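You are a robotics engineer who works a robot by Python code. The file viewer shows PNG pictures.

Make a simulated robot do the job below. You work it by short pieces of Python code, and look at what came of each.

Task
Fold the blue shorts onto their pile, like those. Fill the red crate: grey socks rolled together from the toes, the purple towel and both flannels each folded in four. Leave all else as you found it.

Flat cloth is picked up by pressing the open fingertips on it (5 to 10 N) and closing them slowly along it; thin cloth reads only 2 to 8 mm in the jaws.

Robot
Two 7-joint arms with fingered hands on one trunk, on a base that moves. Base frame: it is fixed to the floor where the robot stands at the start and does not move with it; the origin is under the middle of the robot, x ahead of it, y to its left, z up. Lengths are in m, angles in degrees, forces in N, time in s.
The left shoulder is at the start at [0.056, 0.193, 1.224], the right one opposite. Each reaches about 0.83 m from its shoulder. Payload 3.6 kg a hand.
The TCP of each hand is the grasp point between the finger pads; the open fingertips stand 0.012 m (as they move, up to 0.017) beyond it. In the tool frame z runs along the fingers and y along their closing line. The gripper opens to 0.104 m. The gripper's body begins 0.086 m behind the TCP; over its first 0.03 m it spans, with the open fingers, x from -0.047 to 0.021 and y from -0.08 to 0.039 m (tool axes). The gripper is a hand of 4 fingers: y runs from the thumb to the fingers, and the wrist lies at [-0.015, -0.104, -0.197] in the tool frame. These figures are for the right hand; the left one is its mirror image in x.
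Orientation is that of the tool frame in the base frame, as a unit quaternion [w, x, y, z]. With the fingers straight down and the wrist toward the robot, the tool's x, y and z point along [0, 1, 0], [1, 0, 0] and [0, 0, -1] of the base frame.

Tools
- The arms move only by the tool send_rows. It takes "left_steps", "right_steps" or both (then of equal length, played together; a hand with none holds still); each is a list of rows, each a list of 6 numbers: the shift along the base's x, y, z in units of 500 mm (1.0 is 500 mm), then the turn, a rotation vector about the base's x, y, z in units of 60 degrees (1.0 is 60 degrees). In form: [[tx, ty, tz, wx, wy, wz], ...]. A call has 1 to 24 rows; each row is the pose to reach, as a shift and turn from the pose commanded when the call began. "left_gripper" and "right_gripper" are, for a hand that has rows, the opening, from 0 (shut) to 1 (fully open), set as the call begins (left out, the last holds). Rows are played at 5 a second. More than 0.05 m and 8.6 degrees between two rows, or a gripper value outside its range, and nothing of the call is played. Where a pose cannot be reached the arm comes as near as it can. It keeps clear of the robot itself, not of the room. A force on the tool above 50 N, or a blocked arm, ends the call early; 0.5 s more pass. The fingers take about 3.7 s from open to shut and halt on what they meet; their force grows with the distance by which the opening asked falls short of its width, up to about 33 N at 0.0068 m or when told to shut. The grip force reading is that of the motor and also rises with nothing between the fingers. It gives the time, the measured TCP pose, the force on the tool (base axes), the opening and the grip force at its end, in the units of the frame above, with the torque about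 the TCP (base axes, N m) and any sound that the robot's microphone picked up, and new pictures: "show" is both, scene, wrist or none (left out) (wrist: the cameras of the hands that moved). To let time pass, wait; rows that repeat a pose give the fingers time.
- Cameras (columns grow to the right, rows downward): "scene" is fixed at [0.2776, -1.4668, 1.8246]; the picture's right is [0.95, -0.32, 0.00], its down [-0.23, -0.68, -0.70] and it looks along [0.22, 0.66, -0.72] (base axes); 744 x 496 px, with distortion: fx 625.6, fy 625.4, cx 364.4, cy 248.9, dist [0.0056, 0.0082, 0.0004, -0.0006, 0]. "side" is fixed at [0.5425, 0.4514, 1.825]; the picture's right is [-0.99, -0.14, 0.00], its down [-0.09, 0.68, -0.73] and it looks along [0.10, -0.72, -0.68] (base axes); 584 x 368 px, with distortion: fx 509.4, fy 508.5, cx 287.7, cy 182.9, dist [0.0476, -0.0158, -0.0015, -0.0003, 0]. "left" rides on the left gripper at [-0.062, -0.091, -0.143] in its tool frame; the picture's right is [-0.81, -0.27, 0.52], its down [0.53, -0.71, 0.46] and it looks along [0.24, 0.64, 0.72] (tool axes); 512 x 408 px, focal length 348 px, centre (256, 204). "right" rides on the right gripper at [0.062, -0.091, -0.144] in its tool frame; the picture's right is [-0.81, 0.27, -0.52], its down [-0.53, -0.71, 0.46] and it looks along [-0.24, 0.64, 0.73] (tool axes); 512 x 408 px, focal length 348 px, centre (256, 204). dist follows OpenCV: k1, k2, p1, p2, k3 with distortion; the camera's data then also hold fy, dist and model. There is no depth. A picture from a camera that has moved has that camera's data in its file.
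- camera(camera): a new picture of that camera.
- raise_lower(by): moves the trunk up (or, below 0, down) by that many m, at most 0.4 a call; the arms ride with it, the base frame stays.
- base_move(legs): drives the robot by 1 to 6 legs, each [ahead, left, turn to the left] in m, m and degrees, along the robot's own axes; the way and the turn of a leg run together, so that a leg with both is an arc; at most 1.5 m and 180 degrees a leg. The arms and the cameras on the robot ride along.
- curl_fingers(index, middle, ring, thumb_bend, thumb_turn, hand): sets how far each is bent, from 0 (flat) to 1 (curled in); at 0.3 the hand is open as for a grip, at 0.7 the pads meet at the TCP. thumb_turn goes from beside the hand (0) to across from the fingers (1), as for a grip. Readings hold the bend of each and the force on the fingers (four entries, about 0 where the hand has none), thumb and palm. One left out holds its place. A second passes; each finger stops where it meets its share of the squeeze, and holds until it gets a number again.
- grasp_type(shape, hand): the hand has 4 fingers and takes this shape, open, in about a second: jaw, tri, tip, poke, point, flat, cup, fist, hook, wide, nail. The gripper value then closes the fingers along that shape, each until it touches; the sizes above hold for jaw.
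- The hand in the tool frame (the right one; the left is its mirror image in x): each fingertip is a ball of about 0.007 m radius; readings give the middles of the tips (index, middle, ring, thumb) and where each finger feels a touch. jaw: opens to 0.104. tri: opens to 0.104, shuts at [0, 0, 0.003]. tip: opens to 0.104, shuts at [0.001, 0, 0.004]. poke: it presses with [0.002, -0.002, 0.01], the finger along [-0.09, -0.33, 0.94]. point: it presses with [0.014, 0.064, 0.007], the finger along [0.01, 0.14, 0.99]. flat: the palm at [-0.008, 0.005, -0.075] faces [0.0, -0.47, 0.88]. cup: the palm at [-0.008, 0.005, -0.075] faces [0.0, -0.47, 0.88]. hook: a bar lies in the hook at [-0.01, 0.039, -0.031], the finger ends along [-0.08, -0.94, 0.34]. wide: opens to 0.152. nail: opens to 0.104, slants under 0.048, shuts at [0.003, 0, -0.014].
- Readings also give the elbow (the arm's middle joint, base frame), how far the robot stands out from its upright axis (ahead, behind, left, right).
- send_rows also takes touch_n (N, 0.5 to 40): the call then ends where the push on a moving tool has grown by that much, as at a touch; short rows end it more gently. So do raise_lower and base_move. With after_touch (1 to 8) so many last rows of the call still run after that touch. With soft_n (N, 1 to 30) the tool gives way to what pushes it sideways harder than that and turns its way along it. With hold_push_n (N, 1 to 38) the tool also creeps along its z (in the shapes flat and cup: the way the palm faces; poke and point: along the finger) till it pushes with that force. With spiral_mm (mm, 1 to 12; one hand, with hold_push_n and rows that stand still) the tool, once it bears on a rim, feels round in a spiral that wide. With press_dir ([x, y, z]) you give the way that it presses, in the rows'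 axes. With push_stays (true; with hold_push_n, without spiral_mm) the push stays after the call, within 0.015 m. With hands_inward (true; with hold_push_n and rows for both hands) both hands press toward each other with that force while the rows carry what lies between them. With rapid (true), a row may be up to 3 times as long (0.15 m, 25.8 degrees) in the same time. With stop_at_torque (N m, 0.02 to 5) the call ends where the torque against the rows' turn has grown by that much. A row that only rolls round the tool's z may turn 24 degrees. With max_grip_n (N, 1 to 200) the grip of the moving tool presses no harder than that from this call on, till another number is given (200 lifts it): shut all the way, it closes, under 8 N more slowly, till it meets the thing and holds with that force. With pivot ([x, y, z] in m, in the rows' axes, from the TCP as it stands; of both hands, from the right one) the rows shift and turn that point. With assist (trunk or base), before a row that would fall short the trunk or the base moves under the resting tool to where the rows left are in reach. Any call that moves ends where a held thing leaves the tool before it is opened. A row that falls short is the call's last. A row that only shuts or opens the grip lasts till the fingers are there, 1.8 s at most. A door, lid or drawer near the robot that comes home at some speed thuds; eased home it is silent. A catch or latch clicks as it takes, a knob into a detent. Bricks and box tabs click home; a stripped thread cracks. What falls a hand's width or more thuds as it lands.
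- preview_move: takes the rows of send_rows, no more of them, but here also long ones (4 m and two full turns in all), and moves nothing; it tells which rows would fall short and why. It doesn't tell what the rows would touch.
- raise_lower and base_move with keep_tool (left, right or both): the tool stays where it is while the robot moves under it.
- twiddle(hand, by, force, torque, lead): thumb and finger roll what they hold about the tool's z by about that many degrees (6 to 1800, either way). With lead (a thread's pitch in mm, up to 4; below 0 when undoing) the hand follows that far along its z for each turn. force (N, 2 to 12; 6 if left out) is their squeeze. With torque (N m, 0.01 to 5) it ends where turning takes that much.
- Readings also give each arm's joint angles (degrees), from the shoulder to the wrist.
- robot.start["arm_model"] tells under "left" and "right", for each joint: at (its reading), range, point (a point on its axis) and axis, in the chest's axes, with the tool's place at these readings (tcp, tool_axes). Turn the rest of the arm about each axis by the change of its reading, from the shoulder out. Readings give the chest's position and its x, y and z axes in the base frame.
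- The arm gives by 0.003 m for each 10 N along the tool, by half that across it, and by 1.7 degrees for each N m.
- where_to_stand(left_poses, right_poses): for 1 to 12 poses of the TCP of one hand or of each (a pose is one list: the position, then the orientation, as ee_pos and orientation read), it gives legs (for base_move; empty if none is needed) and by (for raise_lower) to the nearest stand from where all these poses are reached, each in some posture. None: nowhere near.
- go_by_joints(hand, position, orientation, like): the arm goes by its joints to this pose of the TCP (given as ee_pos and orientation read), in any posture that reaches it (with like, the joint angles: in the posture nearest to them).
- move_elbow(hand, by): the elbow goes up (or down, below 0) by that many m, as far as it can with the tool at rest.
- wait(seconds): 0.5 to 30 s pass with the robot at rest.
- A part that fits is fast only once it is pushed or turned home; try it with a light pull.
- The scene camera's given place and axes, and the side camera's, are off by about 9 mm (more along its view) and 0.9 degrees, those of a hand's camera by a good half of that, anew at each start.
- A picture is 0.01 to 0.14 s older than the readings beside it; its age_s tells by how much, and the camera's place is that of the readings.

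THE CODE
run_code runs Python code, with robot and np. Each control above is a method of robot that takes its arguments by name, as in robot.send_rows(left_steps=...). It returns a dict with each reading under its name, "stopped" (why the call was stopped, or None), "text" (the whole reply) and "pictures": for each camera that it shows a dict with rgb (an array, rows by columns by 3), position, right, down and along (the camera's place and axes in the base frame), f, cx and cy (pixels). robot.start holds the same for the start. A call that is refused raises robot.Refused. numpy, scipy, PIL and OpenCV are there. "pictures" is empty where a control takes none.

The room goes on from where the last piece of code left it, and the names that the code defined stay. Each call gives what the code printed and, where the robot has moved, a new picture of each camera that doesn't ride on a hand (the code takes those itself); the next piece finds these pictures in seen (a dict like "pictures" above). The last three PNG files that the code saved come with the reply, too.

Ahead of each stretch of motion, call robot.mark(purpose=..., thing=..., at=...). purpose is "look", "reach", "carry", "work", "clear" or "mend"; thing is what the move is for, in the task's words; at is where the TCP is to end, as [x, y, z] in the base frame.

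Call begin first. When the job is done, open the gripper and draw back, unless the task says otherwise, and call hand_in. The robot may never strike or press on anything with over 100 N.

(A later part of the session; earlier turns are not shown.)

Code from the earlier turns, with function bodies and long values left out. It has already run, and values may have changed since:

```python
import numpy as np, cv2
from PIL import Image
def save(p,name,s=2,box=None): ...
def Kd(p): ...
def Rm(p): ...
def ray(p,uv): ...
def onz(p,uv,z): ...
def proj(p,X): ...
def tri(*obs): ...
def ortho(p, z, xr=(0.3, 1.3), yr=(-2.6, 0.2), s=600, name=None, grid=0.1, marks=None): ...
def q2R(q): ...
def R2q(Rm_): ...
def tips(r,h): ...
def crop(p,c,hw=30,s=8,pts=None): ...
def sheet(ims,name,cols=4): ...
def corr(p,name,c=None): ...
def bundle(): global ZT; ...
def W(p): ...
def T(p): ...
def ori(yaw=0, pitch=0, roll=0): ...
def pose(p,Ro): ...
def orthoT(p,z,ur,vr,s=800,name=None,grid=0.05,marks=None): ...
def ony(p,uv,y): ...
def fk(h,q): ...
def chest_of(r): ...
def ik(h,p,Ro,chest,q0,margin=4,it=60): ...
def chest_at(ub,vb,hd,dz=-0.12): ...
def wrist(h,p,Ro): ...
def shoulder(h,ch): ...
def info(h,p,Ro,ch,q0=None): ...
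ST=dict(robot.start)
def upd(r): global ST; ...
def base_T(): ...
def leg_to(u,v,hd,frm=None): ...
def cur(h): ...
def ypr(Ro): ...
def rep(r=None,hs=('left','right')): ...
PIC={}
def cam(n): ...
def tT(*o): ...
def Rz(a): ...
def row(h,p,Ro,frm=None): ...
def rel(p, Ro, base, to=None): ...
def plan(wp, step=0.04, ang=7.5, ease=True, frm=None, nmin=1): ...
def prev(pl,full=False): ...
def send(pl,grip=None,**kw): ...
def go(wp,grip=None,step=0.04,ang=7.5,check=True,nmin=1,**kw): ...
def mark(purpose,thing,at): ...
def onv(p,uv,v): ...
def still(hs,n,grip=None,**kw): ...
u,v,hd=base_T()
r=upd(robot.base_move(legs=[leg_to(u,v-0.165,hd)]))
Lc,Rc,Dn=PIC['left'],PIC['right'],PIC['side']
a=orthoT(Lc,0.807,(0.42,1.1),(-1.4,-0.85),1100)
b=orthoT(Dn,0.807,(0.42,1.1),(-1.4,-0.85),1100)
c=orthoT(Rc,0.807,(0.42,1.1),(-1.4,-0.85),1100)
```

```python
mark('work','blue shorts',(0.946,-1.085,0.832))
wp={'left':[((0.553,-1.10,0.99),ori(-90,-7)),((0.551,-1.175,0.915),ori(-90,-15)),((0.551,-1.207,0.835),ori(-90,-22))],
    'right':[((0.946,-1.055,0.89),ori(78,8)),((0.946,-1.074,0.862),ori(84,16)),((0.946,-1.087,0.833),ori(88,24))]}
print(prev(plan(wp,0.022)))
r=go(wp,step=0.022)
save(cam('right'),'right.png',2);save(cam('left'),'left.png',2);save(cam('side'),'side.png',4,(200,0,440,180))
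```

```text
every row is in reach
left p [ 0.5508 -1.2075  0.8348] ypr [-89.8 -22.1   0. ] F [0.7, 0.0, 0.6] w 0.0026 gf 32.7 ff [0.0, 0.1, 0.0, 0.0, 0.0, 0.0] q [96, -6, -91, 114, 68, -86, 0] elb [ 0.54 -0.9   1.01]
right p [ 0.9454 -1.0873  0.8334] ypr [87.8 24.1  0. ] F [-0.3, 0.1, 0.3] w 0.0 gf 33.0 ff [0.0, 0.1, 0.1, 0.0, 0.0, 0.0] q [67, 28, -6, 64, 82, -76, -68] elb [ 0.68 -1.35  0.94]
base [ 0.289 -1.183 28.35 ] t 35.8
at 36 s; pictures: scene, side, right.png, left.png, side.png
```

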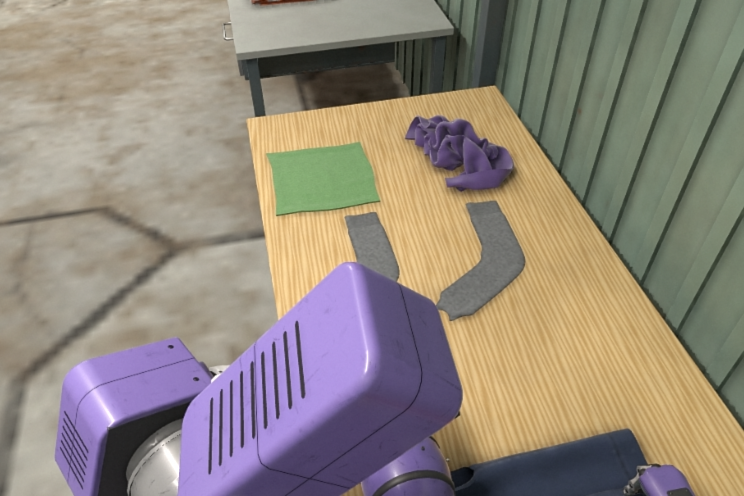

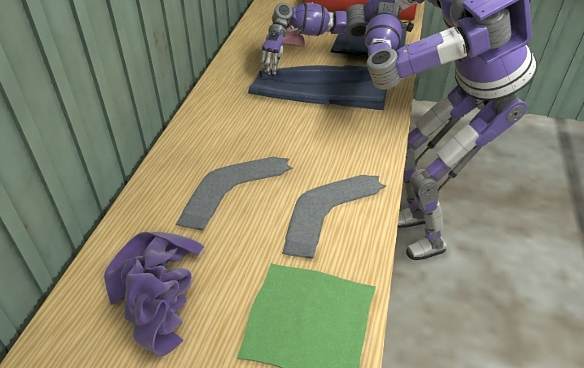

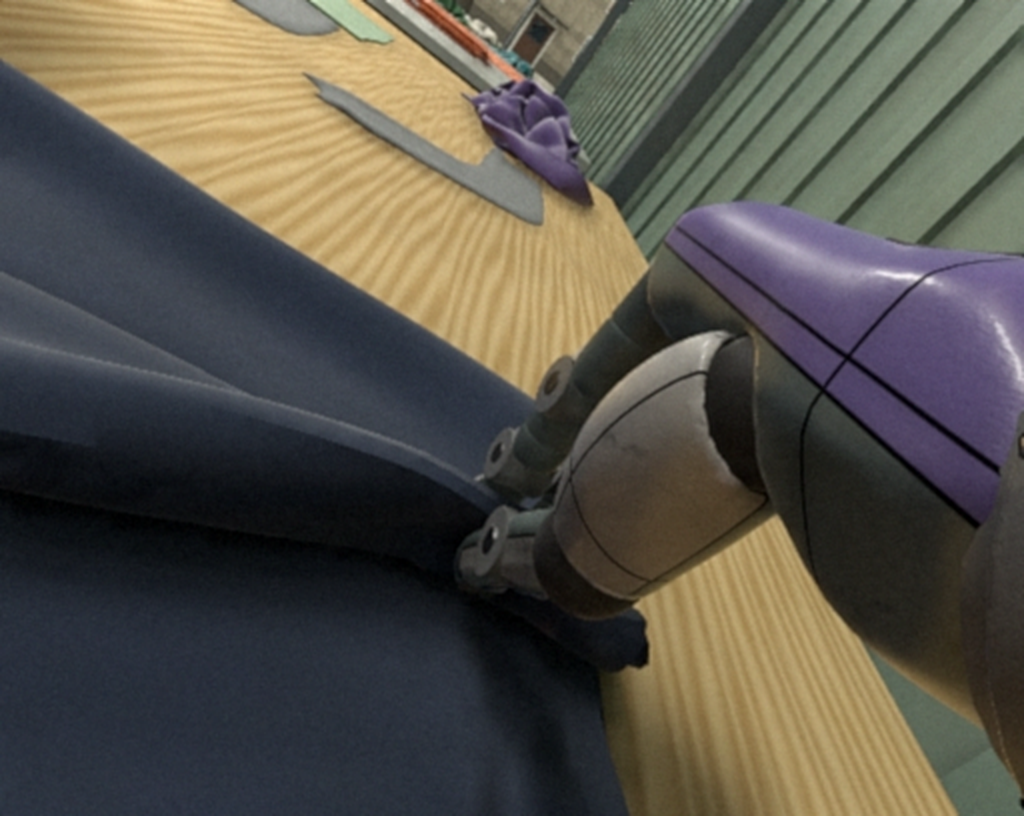

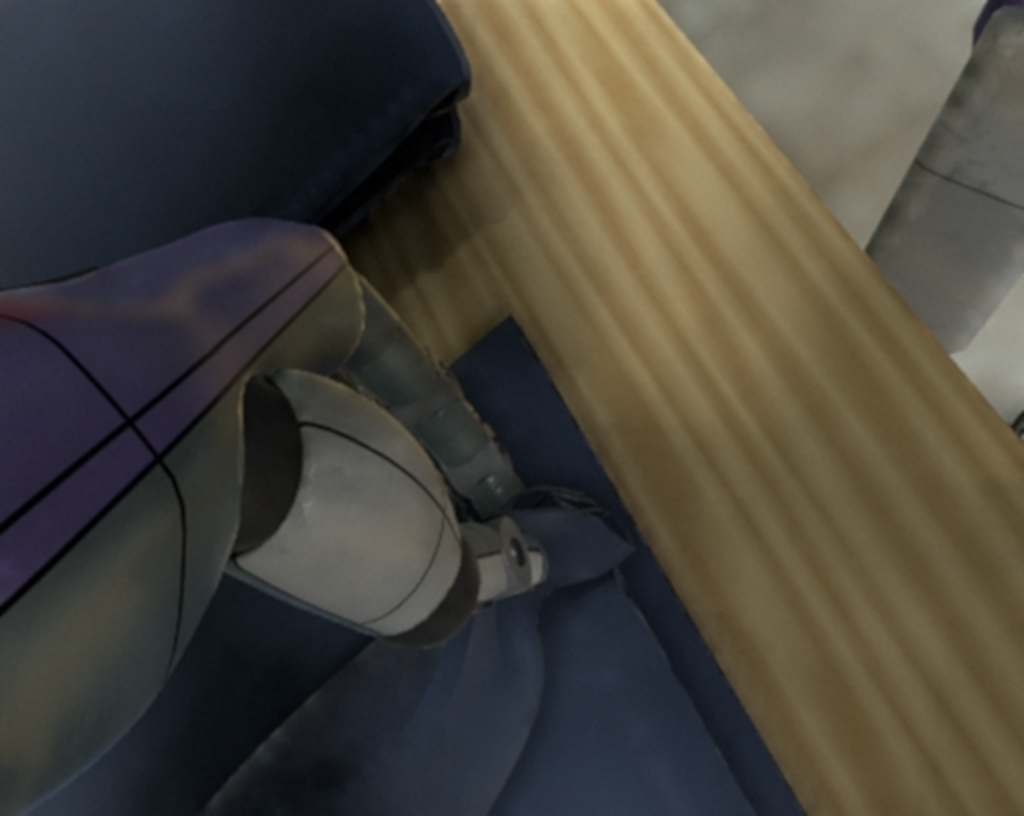

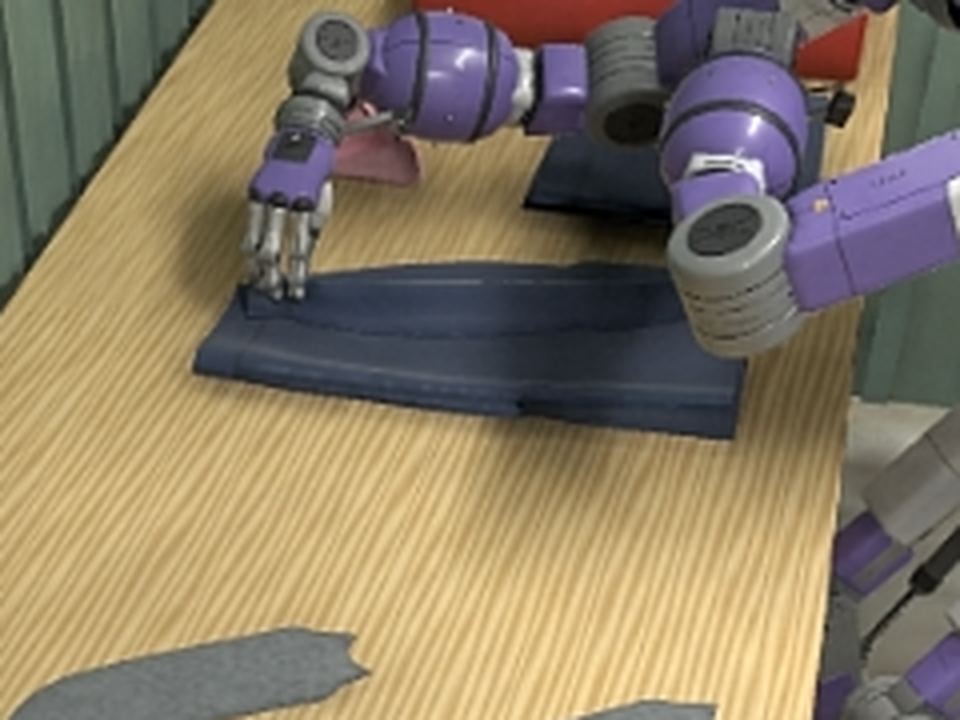

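```python
def bright(I,g=2.0,gam=0.8): return Image.fromarray(np.clip((np.array(I)/255.)**gam*255*g,0,255).astype(np.uint8))
Dn=PIC['side']
b=bright(orthoT(Dn,0.812,(0.42,1.1),(-1.4,-0.85),1200),1.6);a=bright(orthoT(PIC['left'],0.812,(0.42,1.1),(-1.4,-0.85),1200),1.6);c=bright(orthoT(cam('scene'),0.812,(0.42,1.1),(-1.4,-0.85),1200),1.6)
sheet([a,b,c],'o1.png',3)
bright(Image.fromarray(Dn['rgb']).crop((240,50,400,120)).resize((1600,700),Image.BICUBIC),1.7).save('side.png')
```

```text
at 36 s; pictures: o1.png, side.png
```

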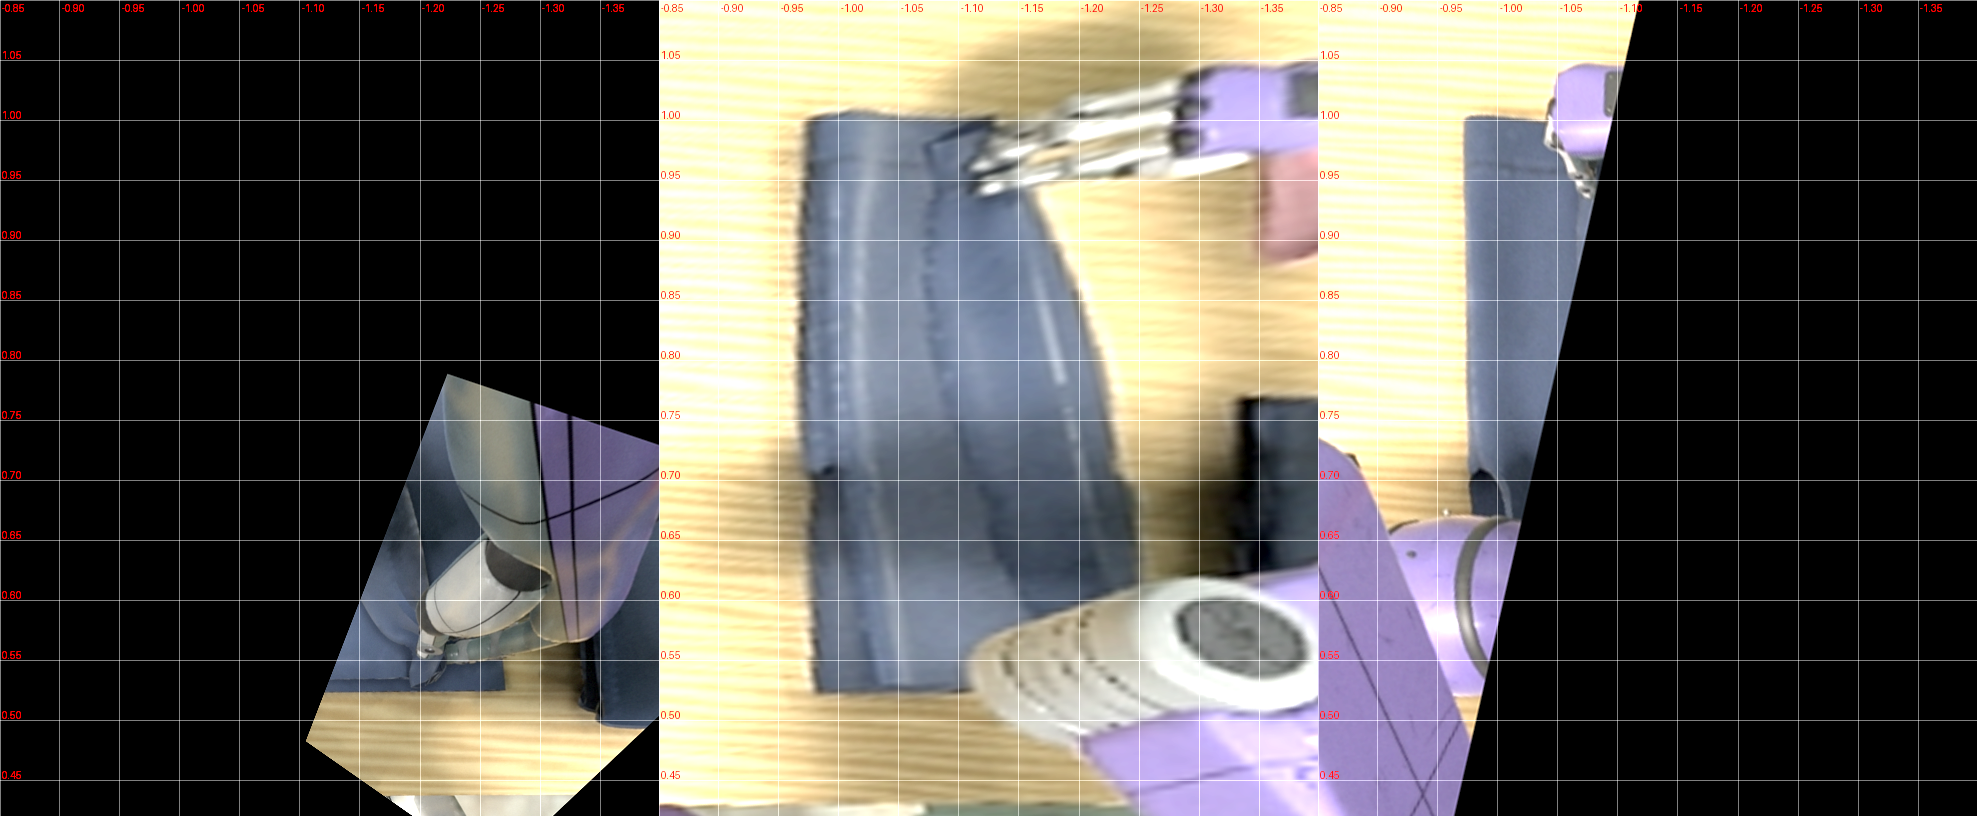

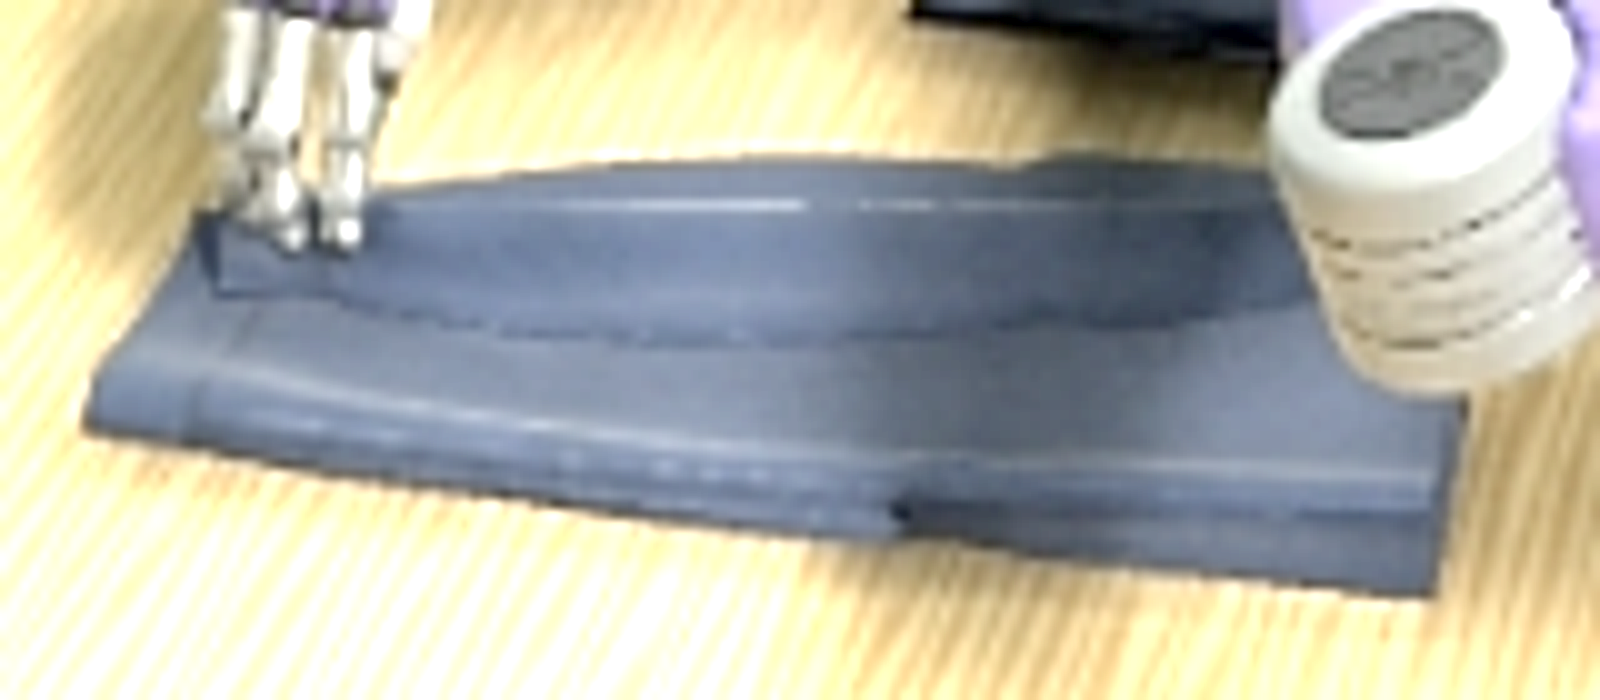

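```python
mark('clear','blue shorts',(0.93,-1.13,0.90))
def lin(h,pts):  # list of (p,R or None) -> explicit rows
    Ro=cur(h)[1]; out=[]
    for p,R_ in pts:
        Ro=Ro if R_ is None else R_; out.append((np.array(p,float),Ro))
    return out
def rel_rows(h,ds): 
    p,Ro=cur(h); return [(p+np.array(d),Ro) for d in ds]
ds=[(0,0,0.001),(0,0,0.003),(0,-0.002,0.006),(0,-0.004,0.009),(0,-0.008,0.013),(0,-0.014,0.022),(0,-0.022,0.038),(0,-0.03,0.056),(0,-0.035,0.066)]
pl={'left':rel_rows('left',[(a,b*0.5,c) for a,b,c in ds]),'right':rel_rows('right',ds)}
print(prev(pl)); r=send(pl,grip={'left':0.6,'right':0.6}); rep(r)
save(cam('right'),'right.png',2);save(cam('left'),'left.png',2)
bright(Image.fromarray(cam('side')['rgb']).crop((240,50,400,120)).resize((1600,700),Image.BICUBIC),1.7).save('side.png')
```

```text
every row is in reach
left p [ 0.5503 -1.2246  0.9012] ypr [-89.8 -22.1   0.1] F [-0.3, 0.3, 0.1] w 0.0625 gf 0.0 ff [0.1, 0.0, 0.0, 0.0, 0.0, 0.2] q [106, -11, -86, 114, 79, -86, 5] elb [ 0.56 -0.92  1.07]
right p [ 0.9459 -1.1222  0.8987] ypr [87.8 24.  -0.1] F [-0.3, 0.2, -0.3] w 0.0619 gf 0.1 ff [0.1, 0.0, 0.1, 0.0, 0.0, 0.0] q [69, 34, -3, 72, 85, -82, -60] elb [ 0.69 -1.38  0.95]
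base [ 0.289 -1.183 28.35 ] t 38.2
at 38 s; pictures: scene, side, right.png, left.png, side.png
```

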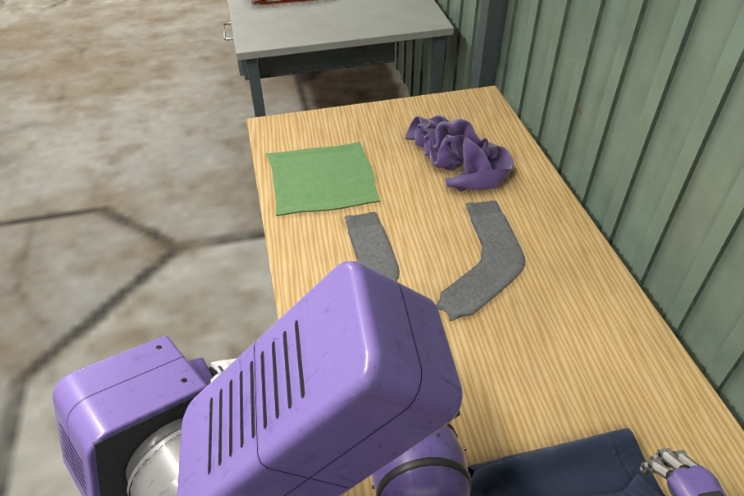

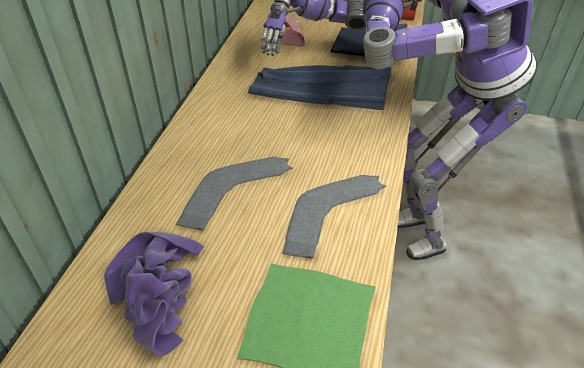

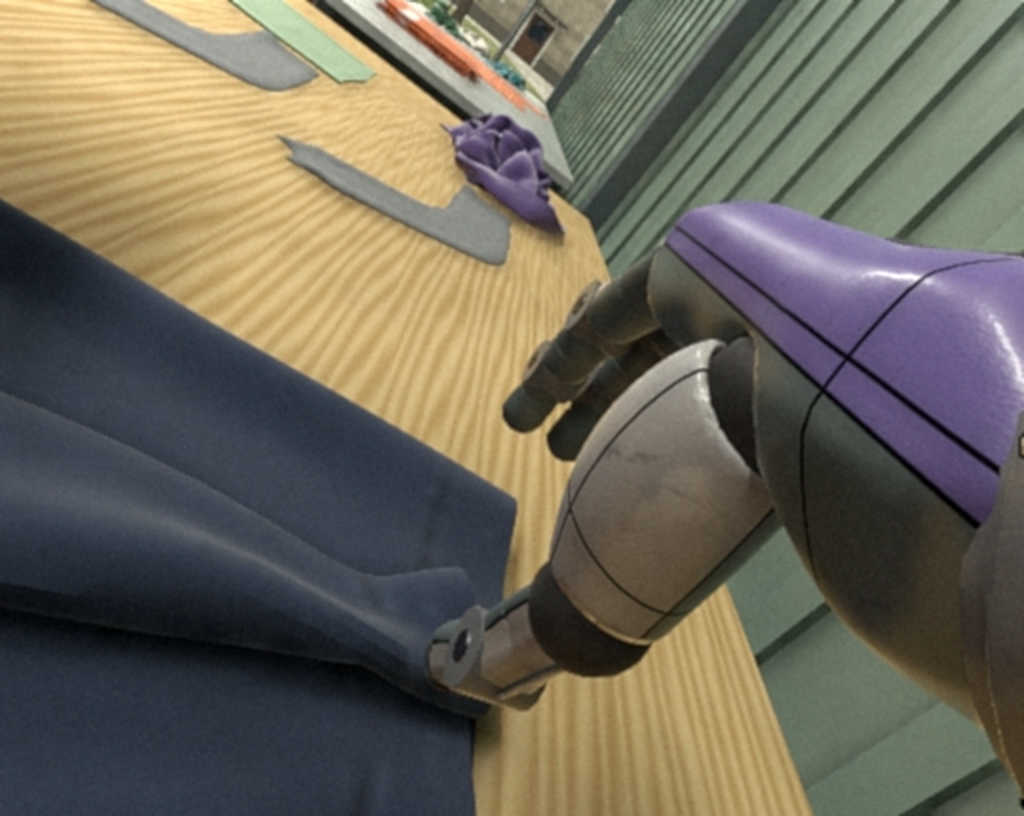

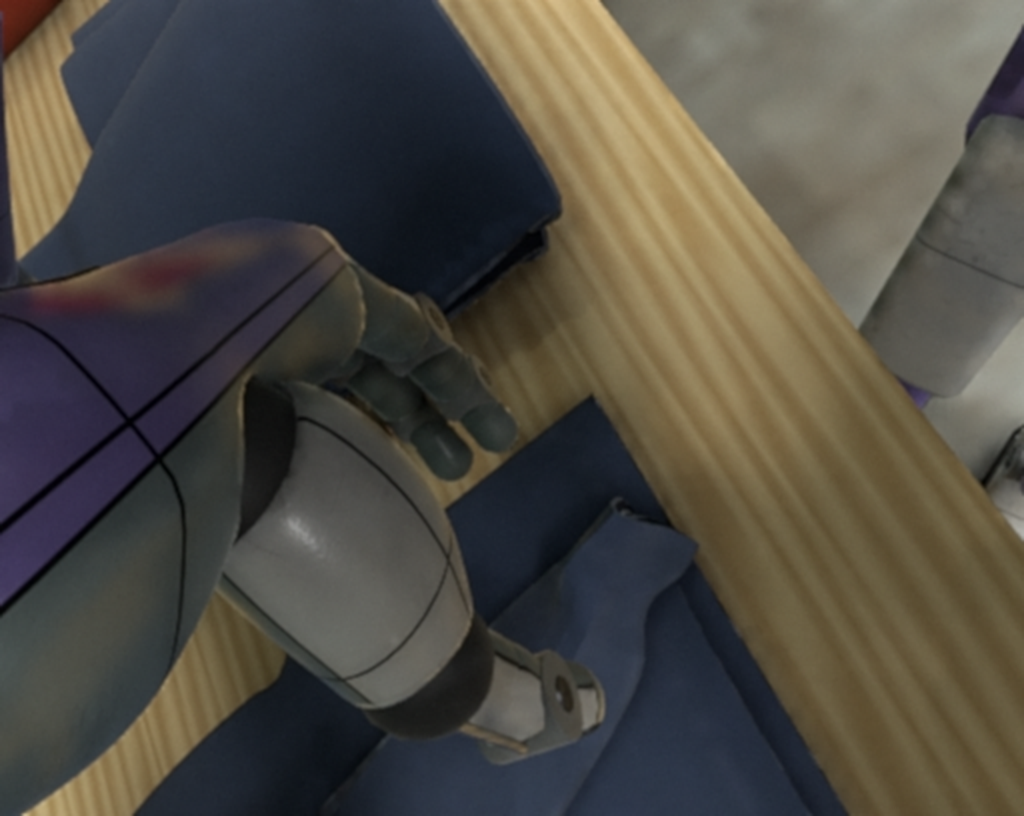

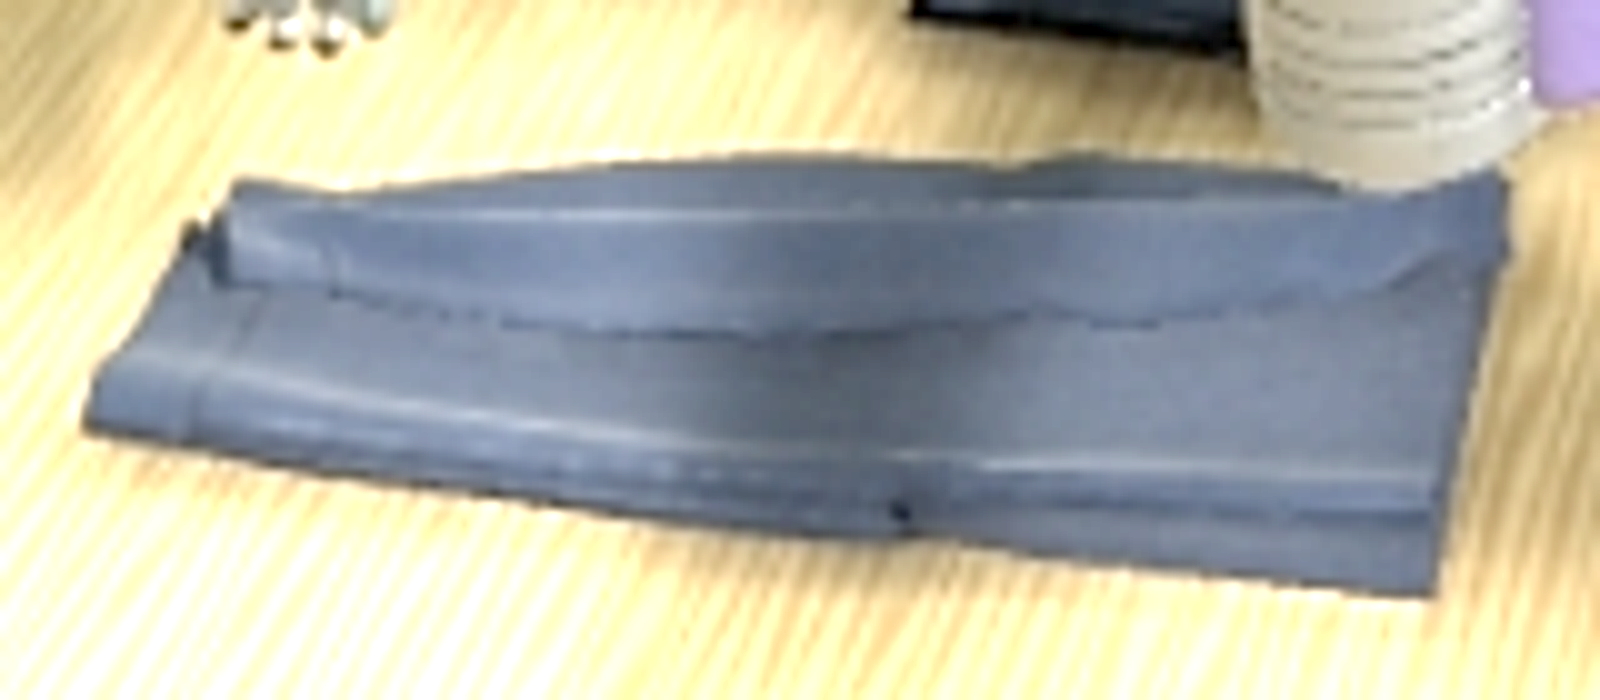

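```python
Lc,Rc,Dn=PIC['left'],PIC['right'],PIC['side']; Sn=cam('scene')
print('flap corner hem',tT((Lc,(348,272.5)),(Dn,(390.6,75.3))))
print('flap corner waist',tT((Rc,(232,284.5)),(Dn,(262.3,77.8))))
print('fold waist',tT((Rc,(257,250)),(Sn,(628,429)),(Dn,(248.8,91))))
print('notch at flap',tT((Rc,(184,287)),(Dn,(273,78.8))))
print('lower hem outer',T(onz(Lc,(296,198),0.806)))
ims=[bright(orthoT(p,0.82,(0.45,1.05),(-1.35,-0.9),1300),1.7) for p in (Lc,Rc,Dn)]
sheet(ims,'o1.png',3)
print(ST['left_fingertips'],ST['right_fingertips'])
```

```text
flap corner hem (array([ 0.5188, -1.2051,  0.8137]), [[1.4, -0.7], [-0.3, -0.1]])
flap corner waist (array([ 0.972 , -1.0584,  0.828 ]), [[-2.5, -0.3], [-0.5, -0.3]])
fold waist (array([ 0.9998, -0.9771,  0.8184]), [[-4.7, -1.5], [1.8, -0.1], [-0.6, -0.3]])
notch at flap (array([ 0.937 , -1.0757,  0.8185]), [[-3.4, -0.6], [-0.6, -0.3]])
lower hem outer [ 0.5258 -1.2738  0.806 ]
[[-0.0058, 0.0382, 0.0041], [0.0109, 0.0383, 0.0038], [0.0289, 0.0389, -0.001], [0.0004, -0.0395, 0.0027]] [[0.0053, 0.0378, 0.004], [-0.0113, 0.0383, 0.0036], [-0.0274, 0.0393, -0.0008], [0.0004, -0.0394, 0.0029]]
at 38 s; pictures: o1.png
```

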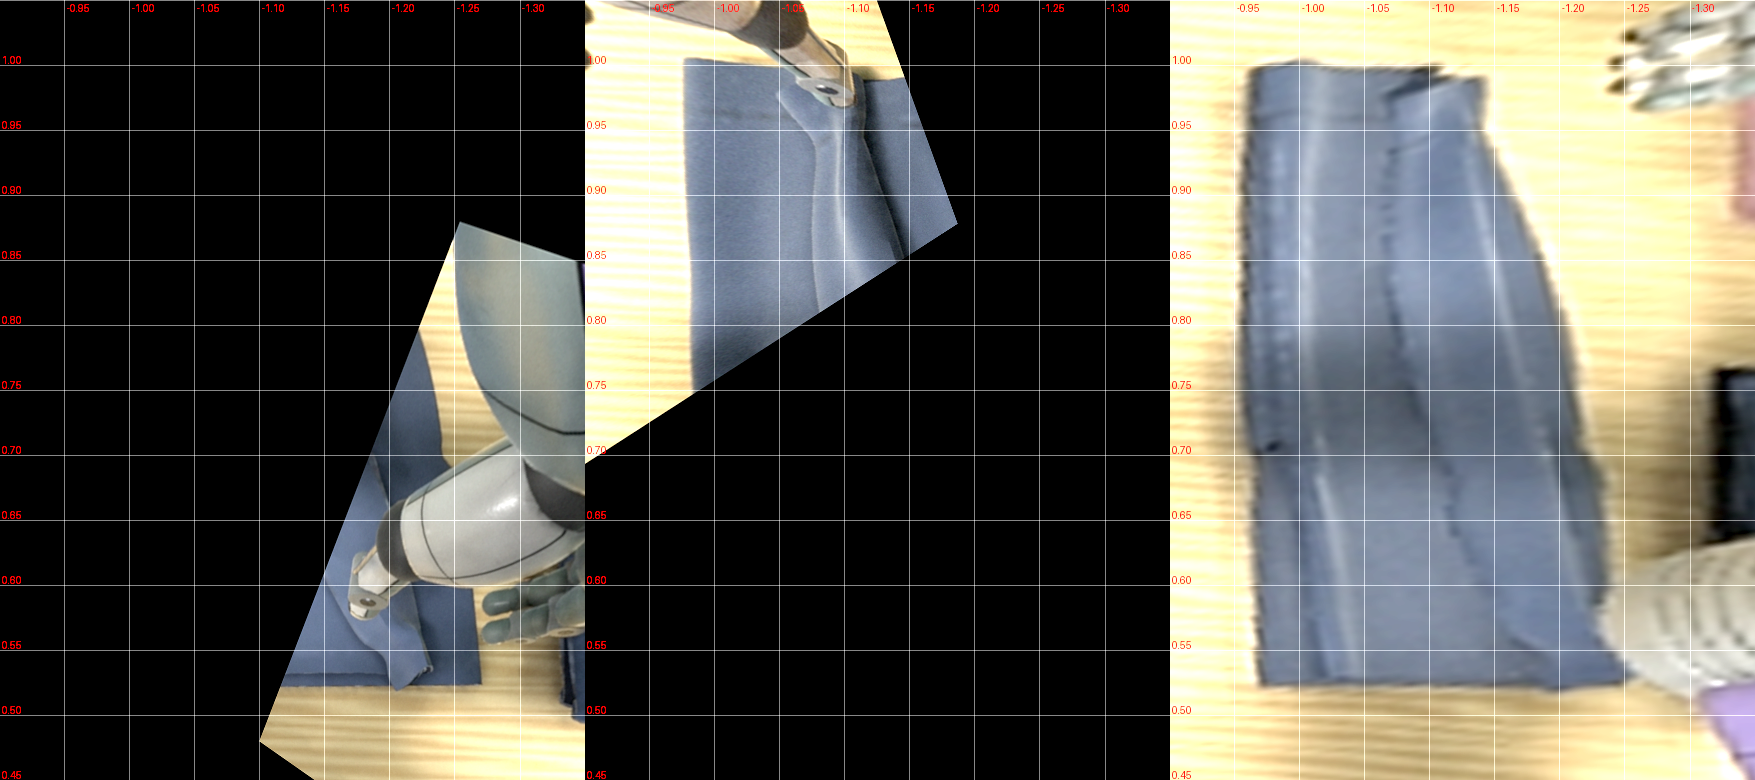

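```python
def at_tip(tip,Ro,tt): return (np.array(tip,float)-Ro@np.array(tt),Ro)
RL,RR=ori(-95,-22),ori(82,22); tl=(0.011,0.038,0.004); tr=(0,-0.039,0.003)
mark('mend','blue shorts',at_tip((0.895,-1.20,0.83),RR,tr)[0])
wl=[(0.615,-1.15,0.87),(0.615,-1.10,0.84),(0.615,-1.105,0.819),(0.605,-1.18,0.819),(0.595,-1.27,0.82),(0.595,-1.285,0.84)]
wr=[(0.885,-1.09,0.87),(0.875,-1.04,0.84),(0.875,-1.045,0.819),(0.885,-1.115,0.819),(0.895,-1.20,0.82),(0.895,-1.215,0.84)]
wp={'left':[at_tip(a,RL,tl) for a in wl],'right':[at_tip(a,RR,tr) for a in wr]}
p1=plan({h:w[:3] for h,w in wp.items()},0.035); p2=plan({h:w[3:] for h,w in wp.items()},0.016,frm={h:w[2] for h,w in wp.items()})
pl={h:p1[h]+p2[h] for h in wp}; print(len(pl['left']),prev(pl))
if 'every row' in prev(pl):
    r=send(pl); rep(r)
def look(box=(240,40,400,120),s=10):
    save(cam('right'),'right.png',2);save(cam('left'),'left.png',2)
    I=Image.fromarray(cam('side')['rgb']).crop(box); bright(I.resize((I.width*s,I.height*s),Image.BICUBIC),1.5).save('side.png')
look()
```

```text
22 every row is in reach
left p [ 0.5874 -1.2507  0.8582] ypr [-95.  -22.2   0. ] F [0.0, -0.2, 0.2] w 0.0624 gf 0.0 ff [0.1, 0.0, 0.0, 0.1, 0.0, 0.1] q [102, -16, -90, 100, 75, -84, -8] elb [ 0.56 -0.95  1.05]
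right p [ 0.9002 -1.1807  0.8579] ypr [82.2 21.9  0.1] F [-0.3, 0.2, -0.2] w 0.0618 gf 0.1 ff [0.1, 0.1, 0.0, 0.0, 0.0, 0.0] q [48, 40, 5, 89, 87, -76, -56] elb [ 0.63 -1.45  0.92]
base [ 0.289 -1.183 28.35 ] t 43.1
at 44 s; pictures: scene, side, right.png, left.png, side.png
```

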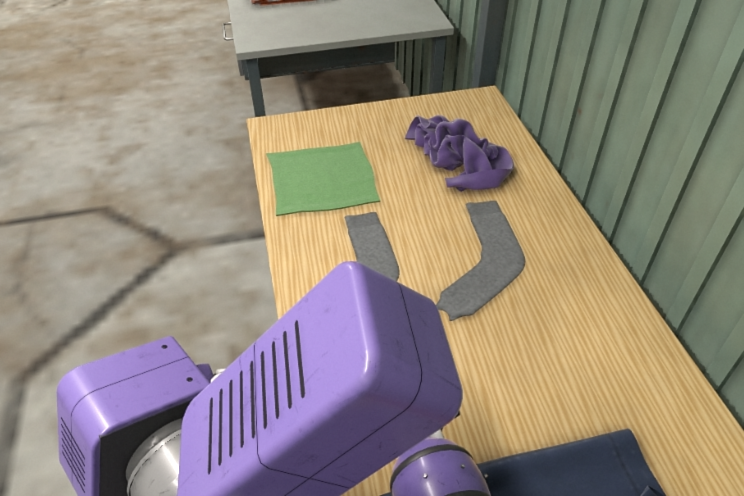

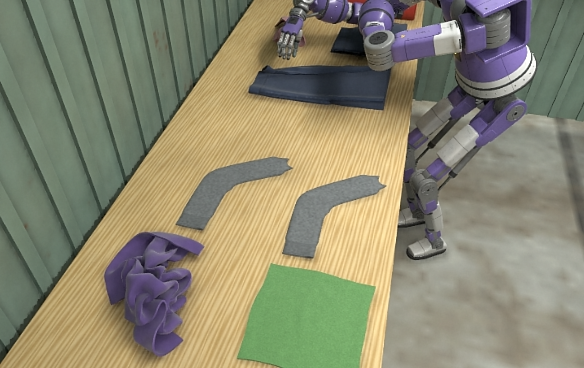

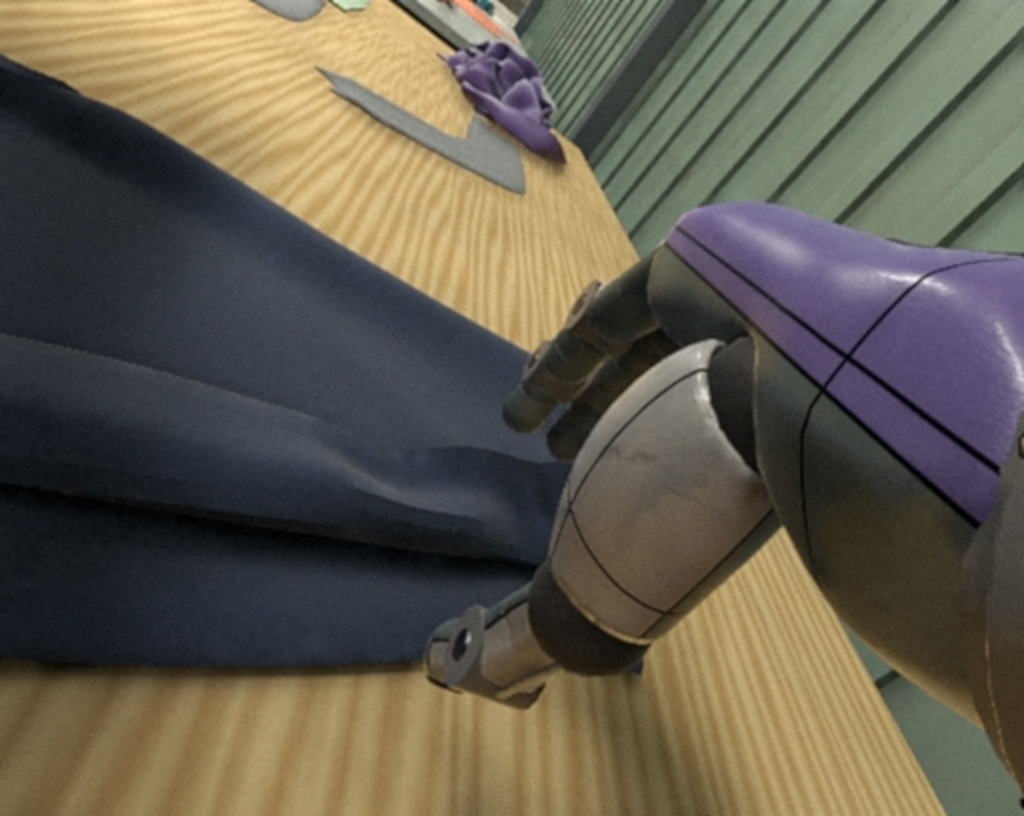

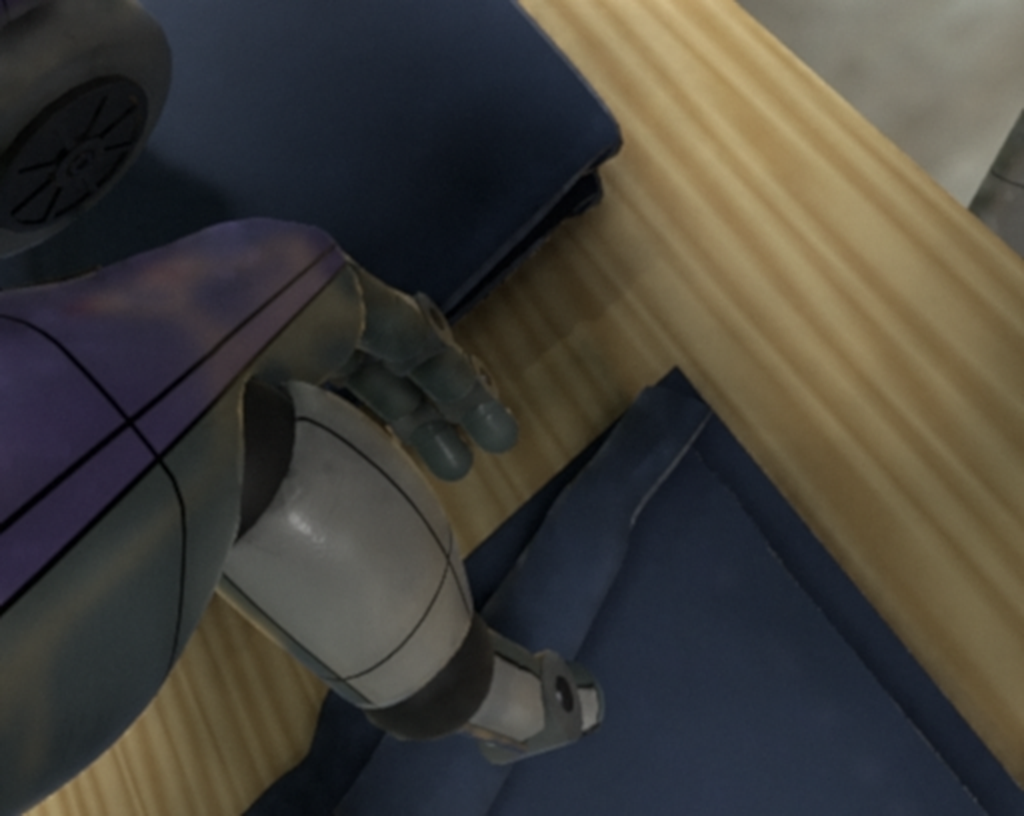

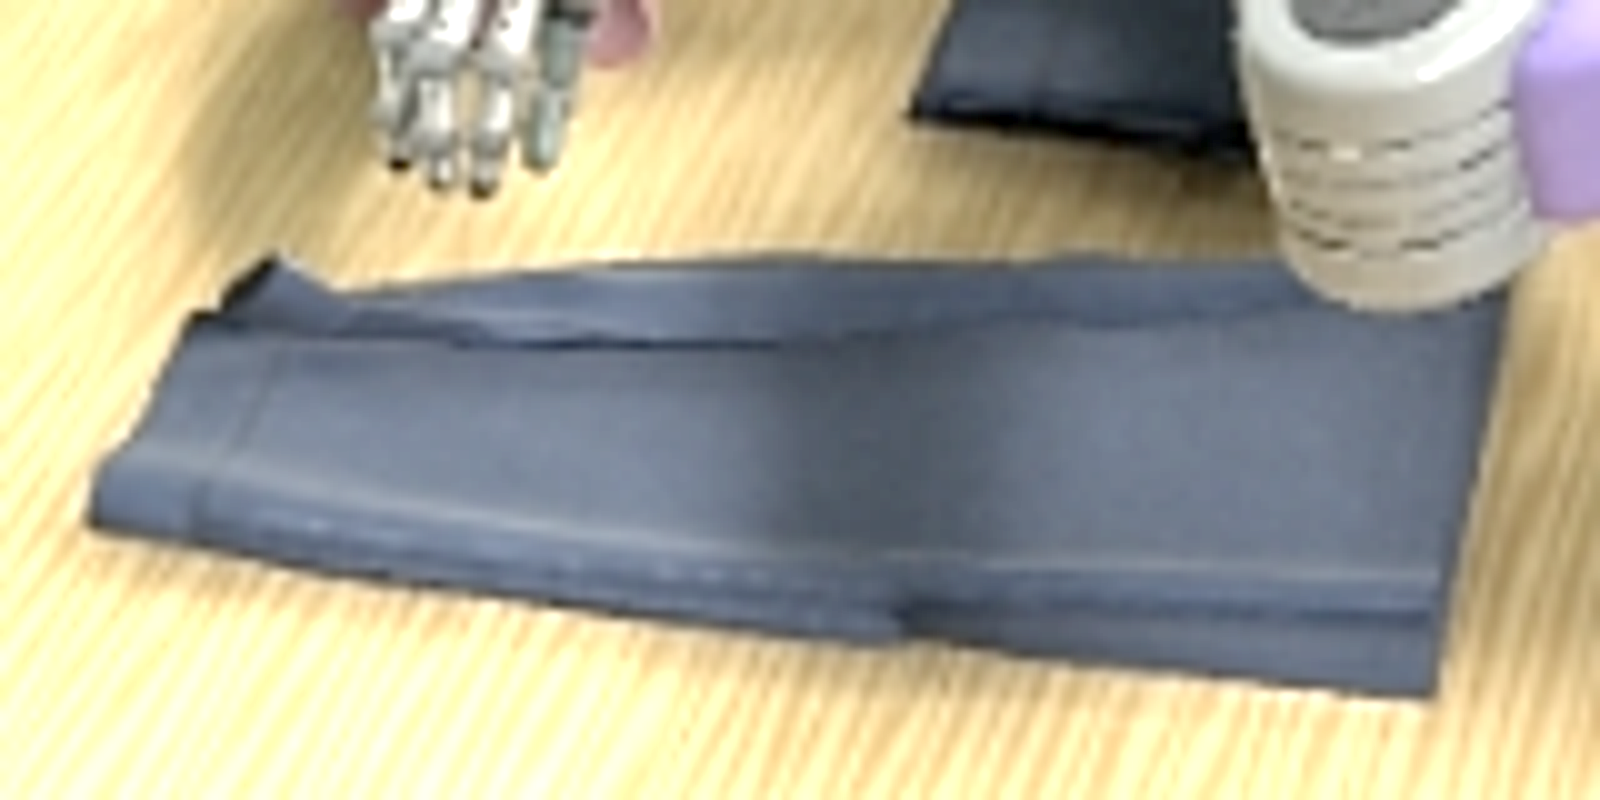

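```python
Lc,Rc,Dn=PIC['left'],PIC['right'],PIC['side']; Sn=cam('scene')
ims=[bright(orthoT(p,0.82,(0.45,1.05),(-1.35,-0.9),1300),1.7) for p in (Lc,Rc,Dn)]
sheet(ims,'o1.png',3)
bright(Image.fromarray(Rc['rgb']).crop((0,120,340,360)).resize((1360,960),Image.BICUBIC),2.2).save('right.png')
bright(Image.fromarray(Lc['rgb']).crop((140,160,480,408)).resize((1360,992),Image.BICUBIC),2.5).save('left.png')
```

```text
at 44 s; pictures: o1.png, right.png, left.png
```

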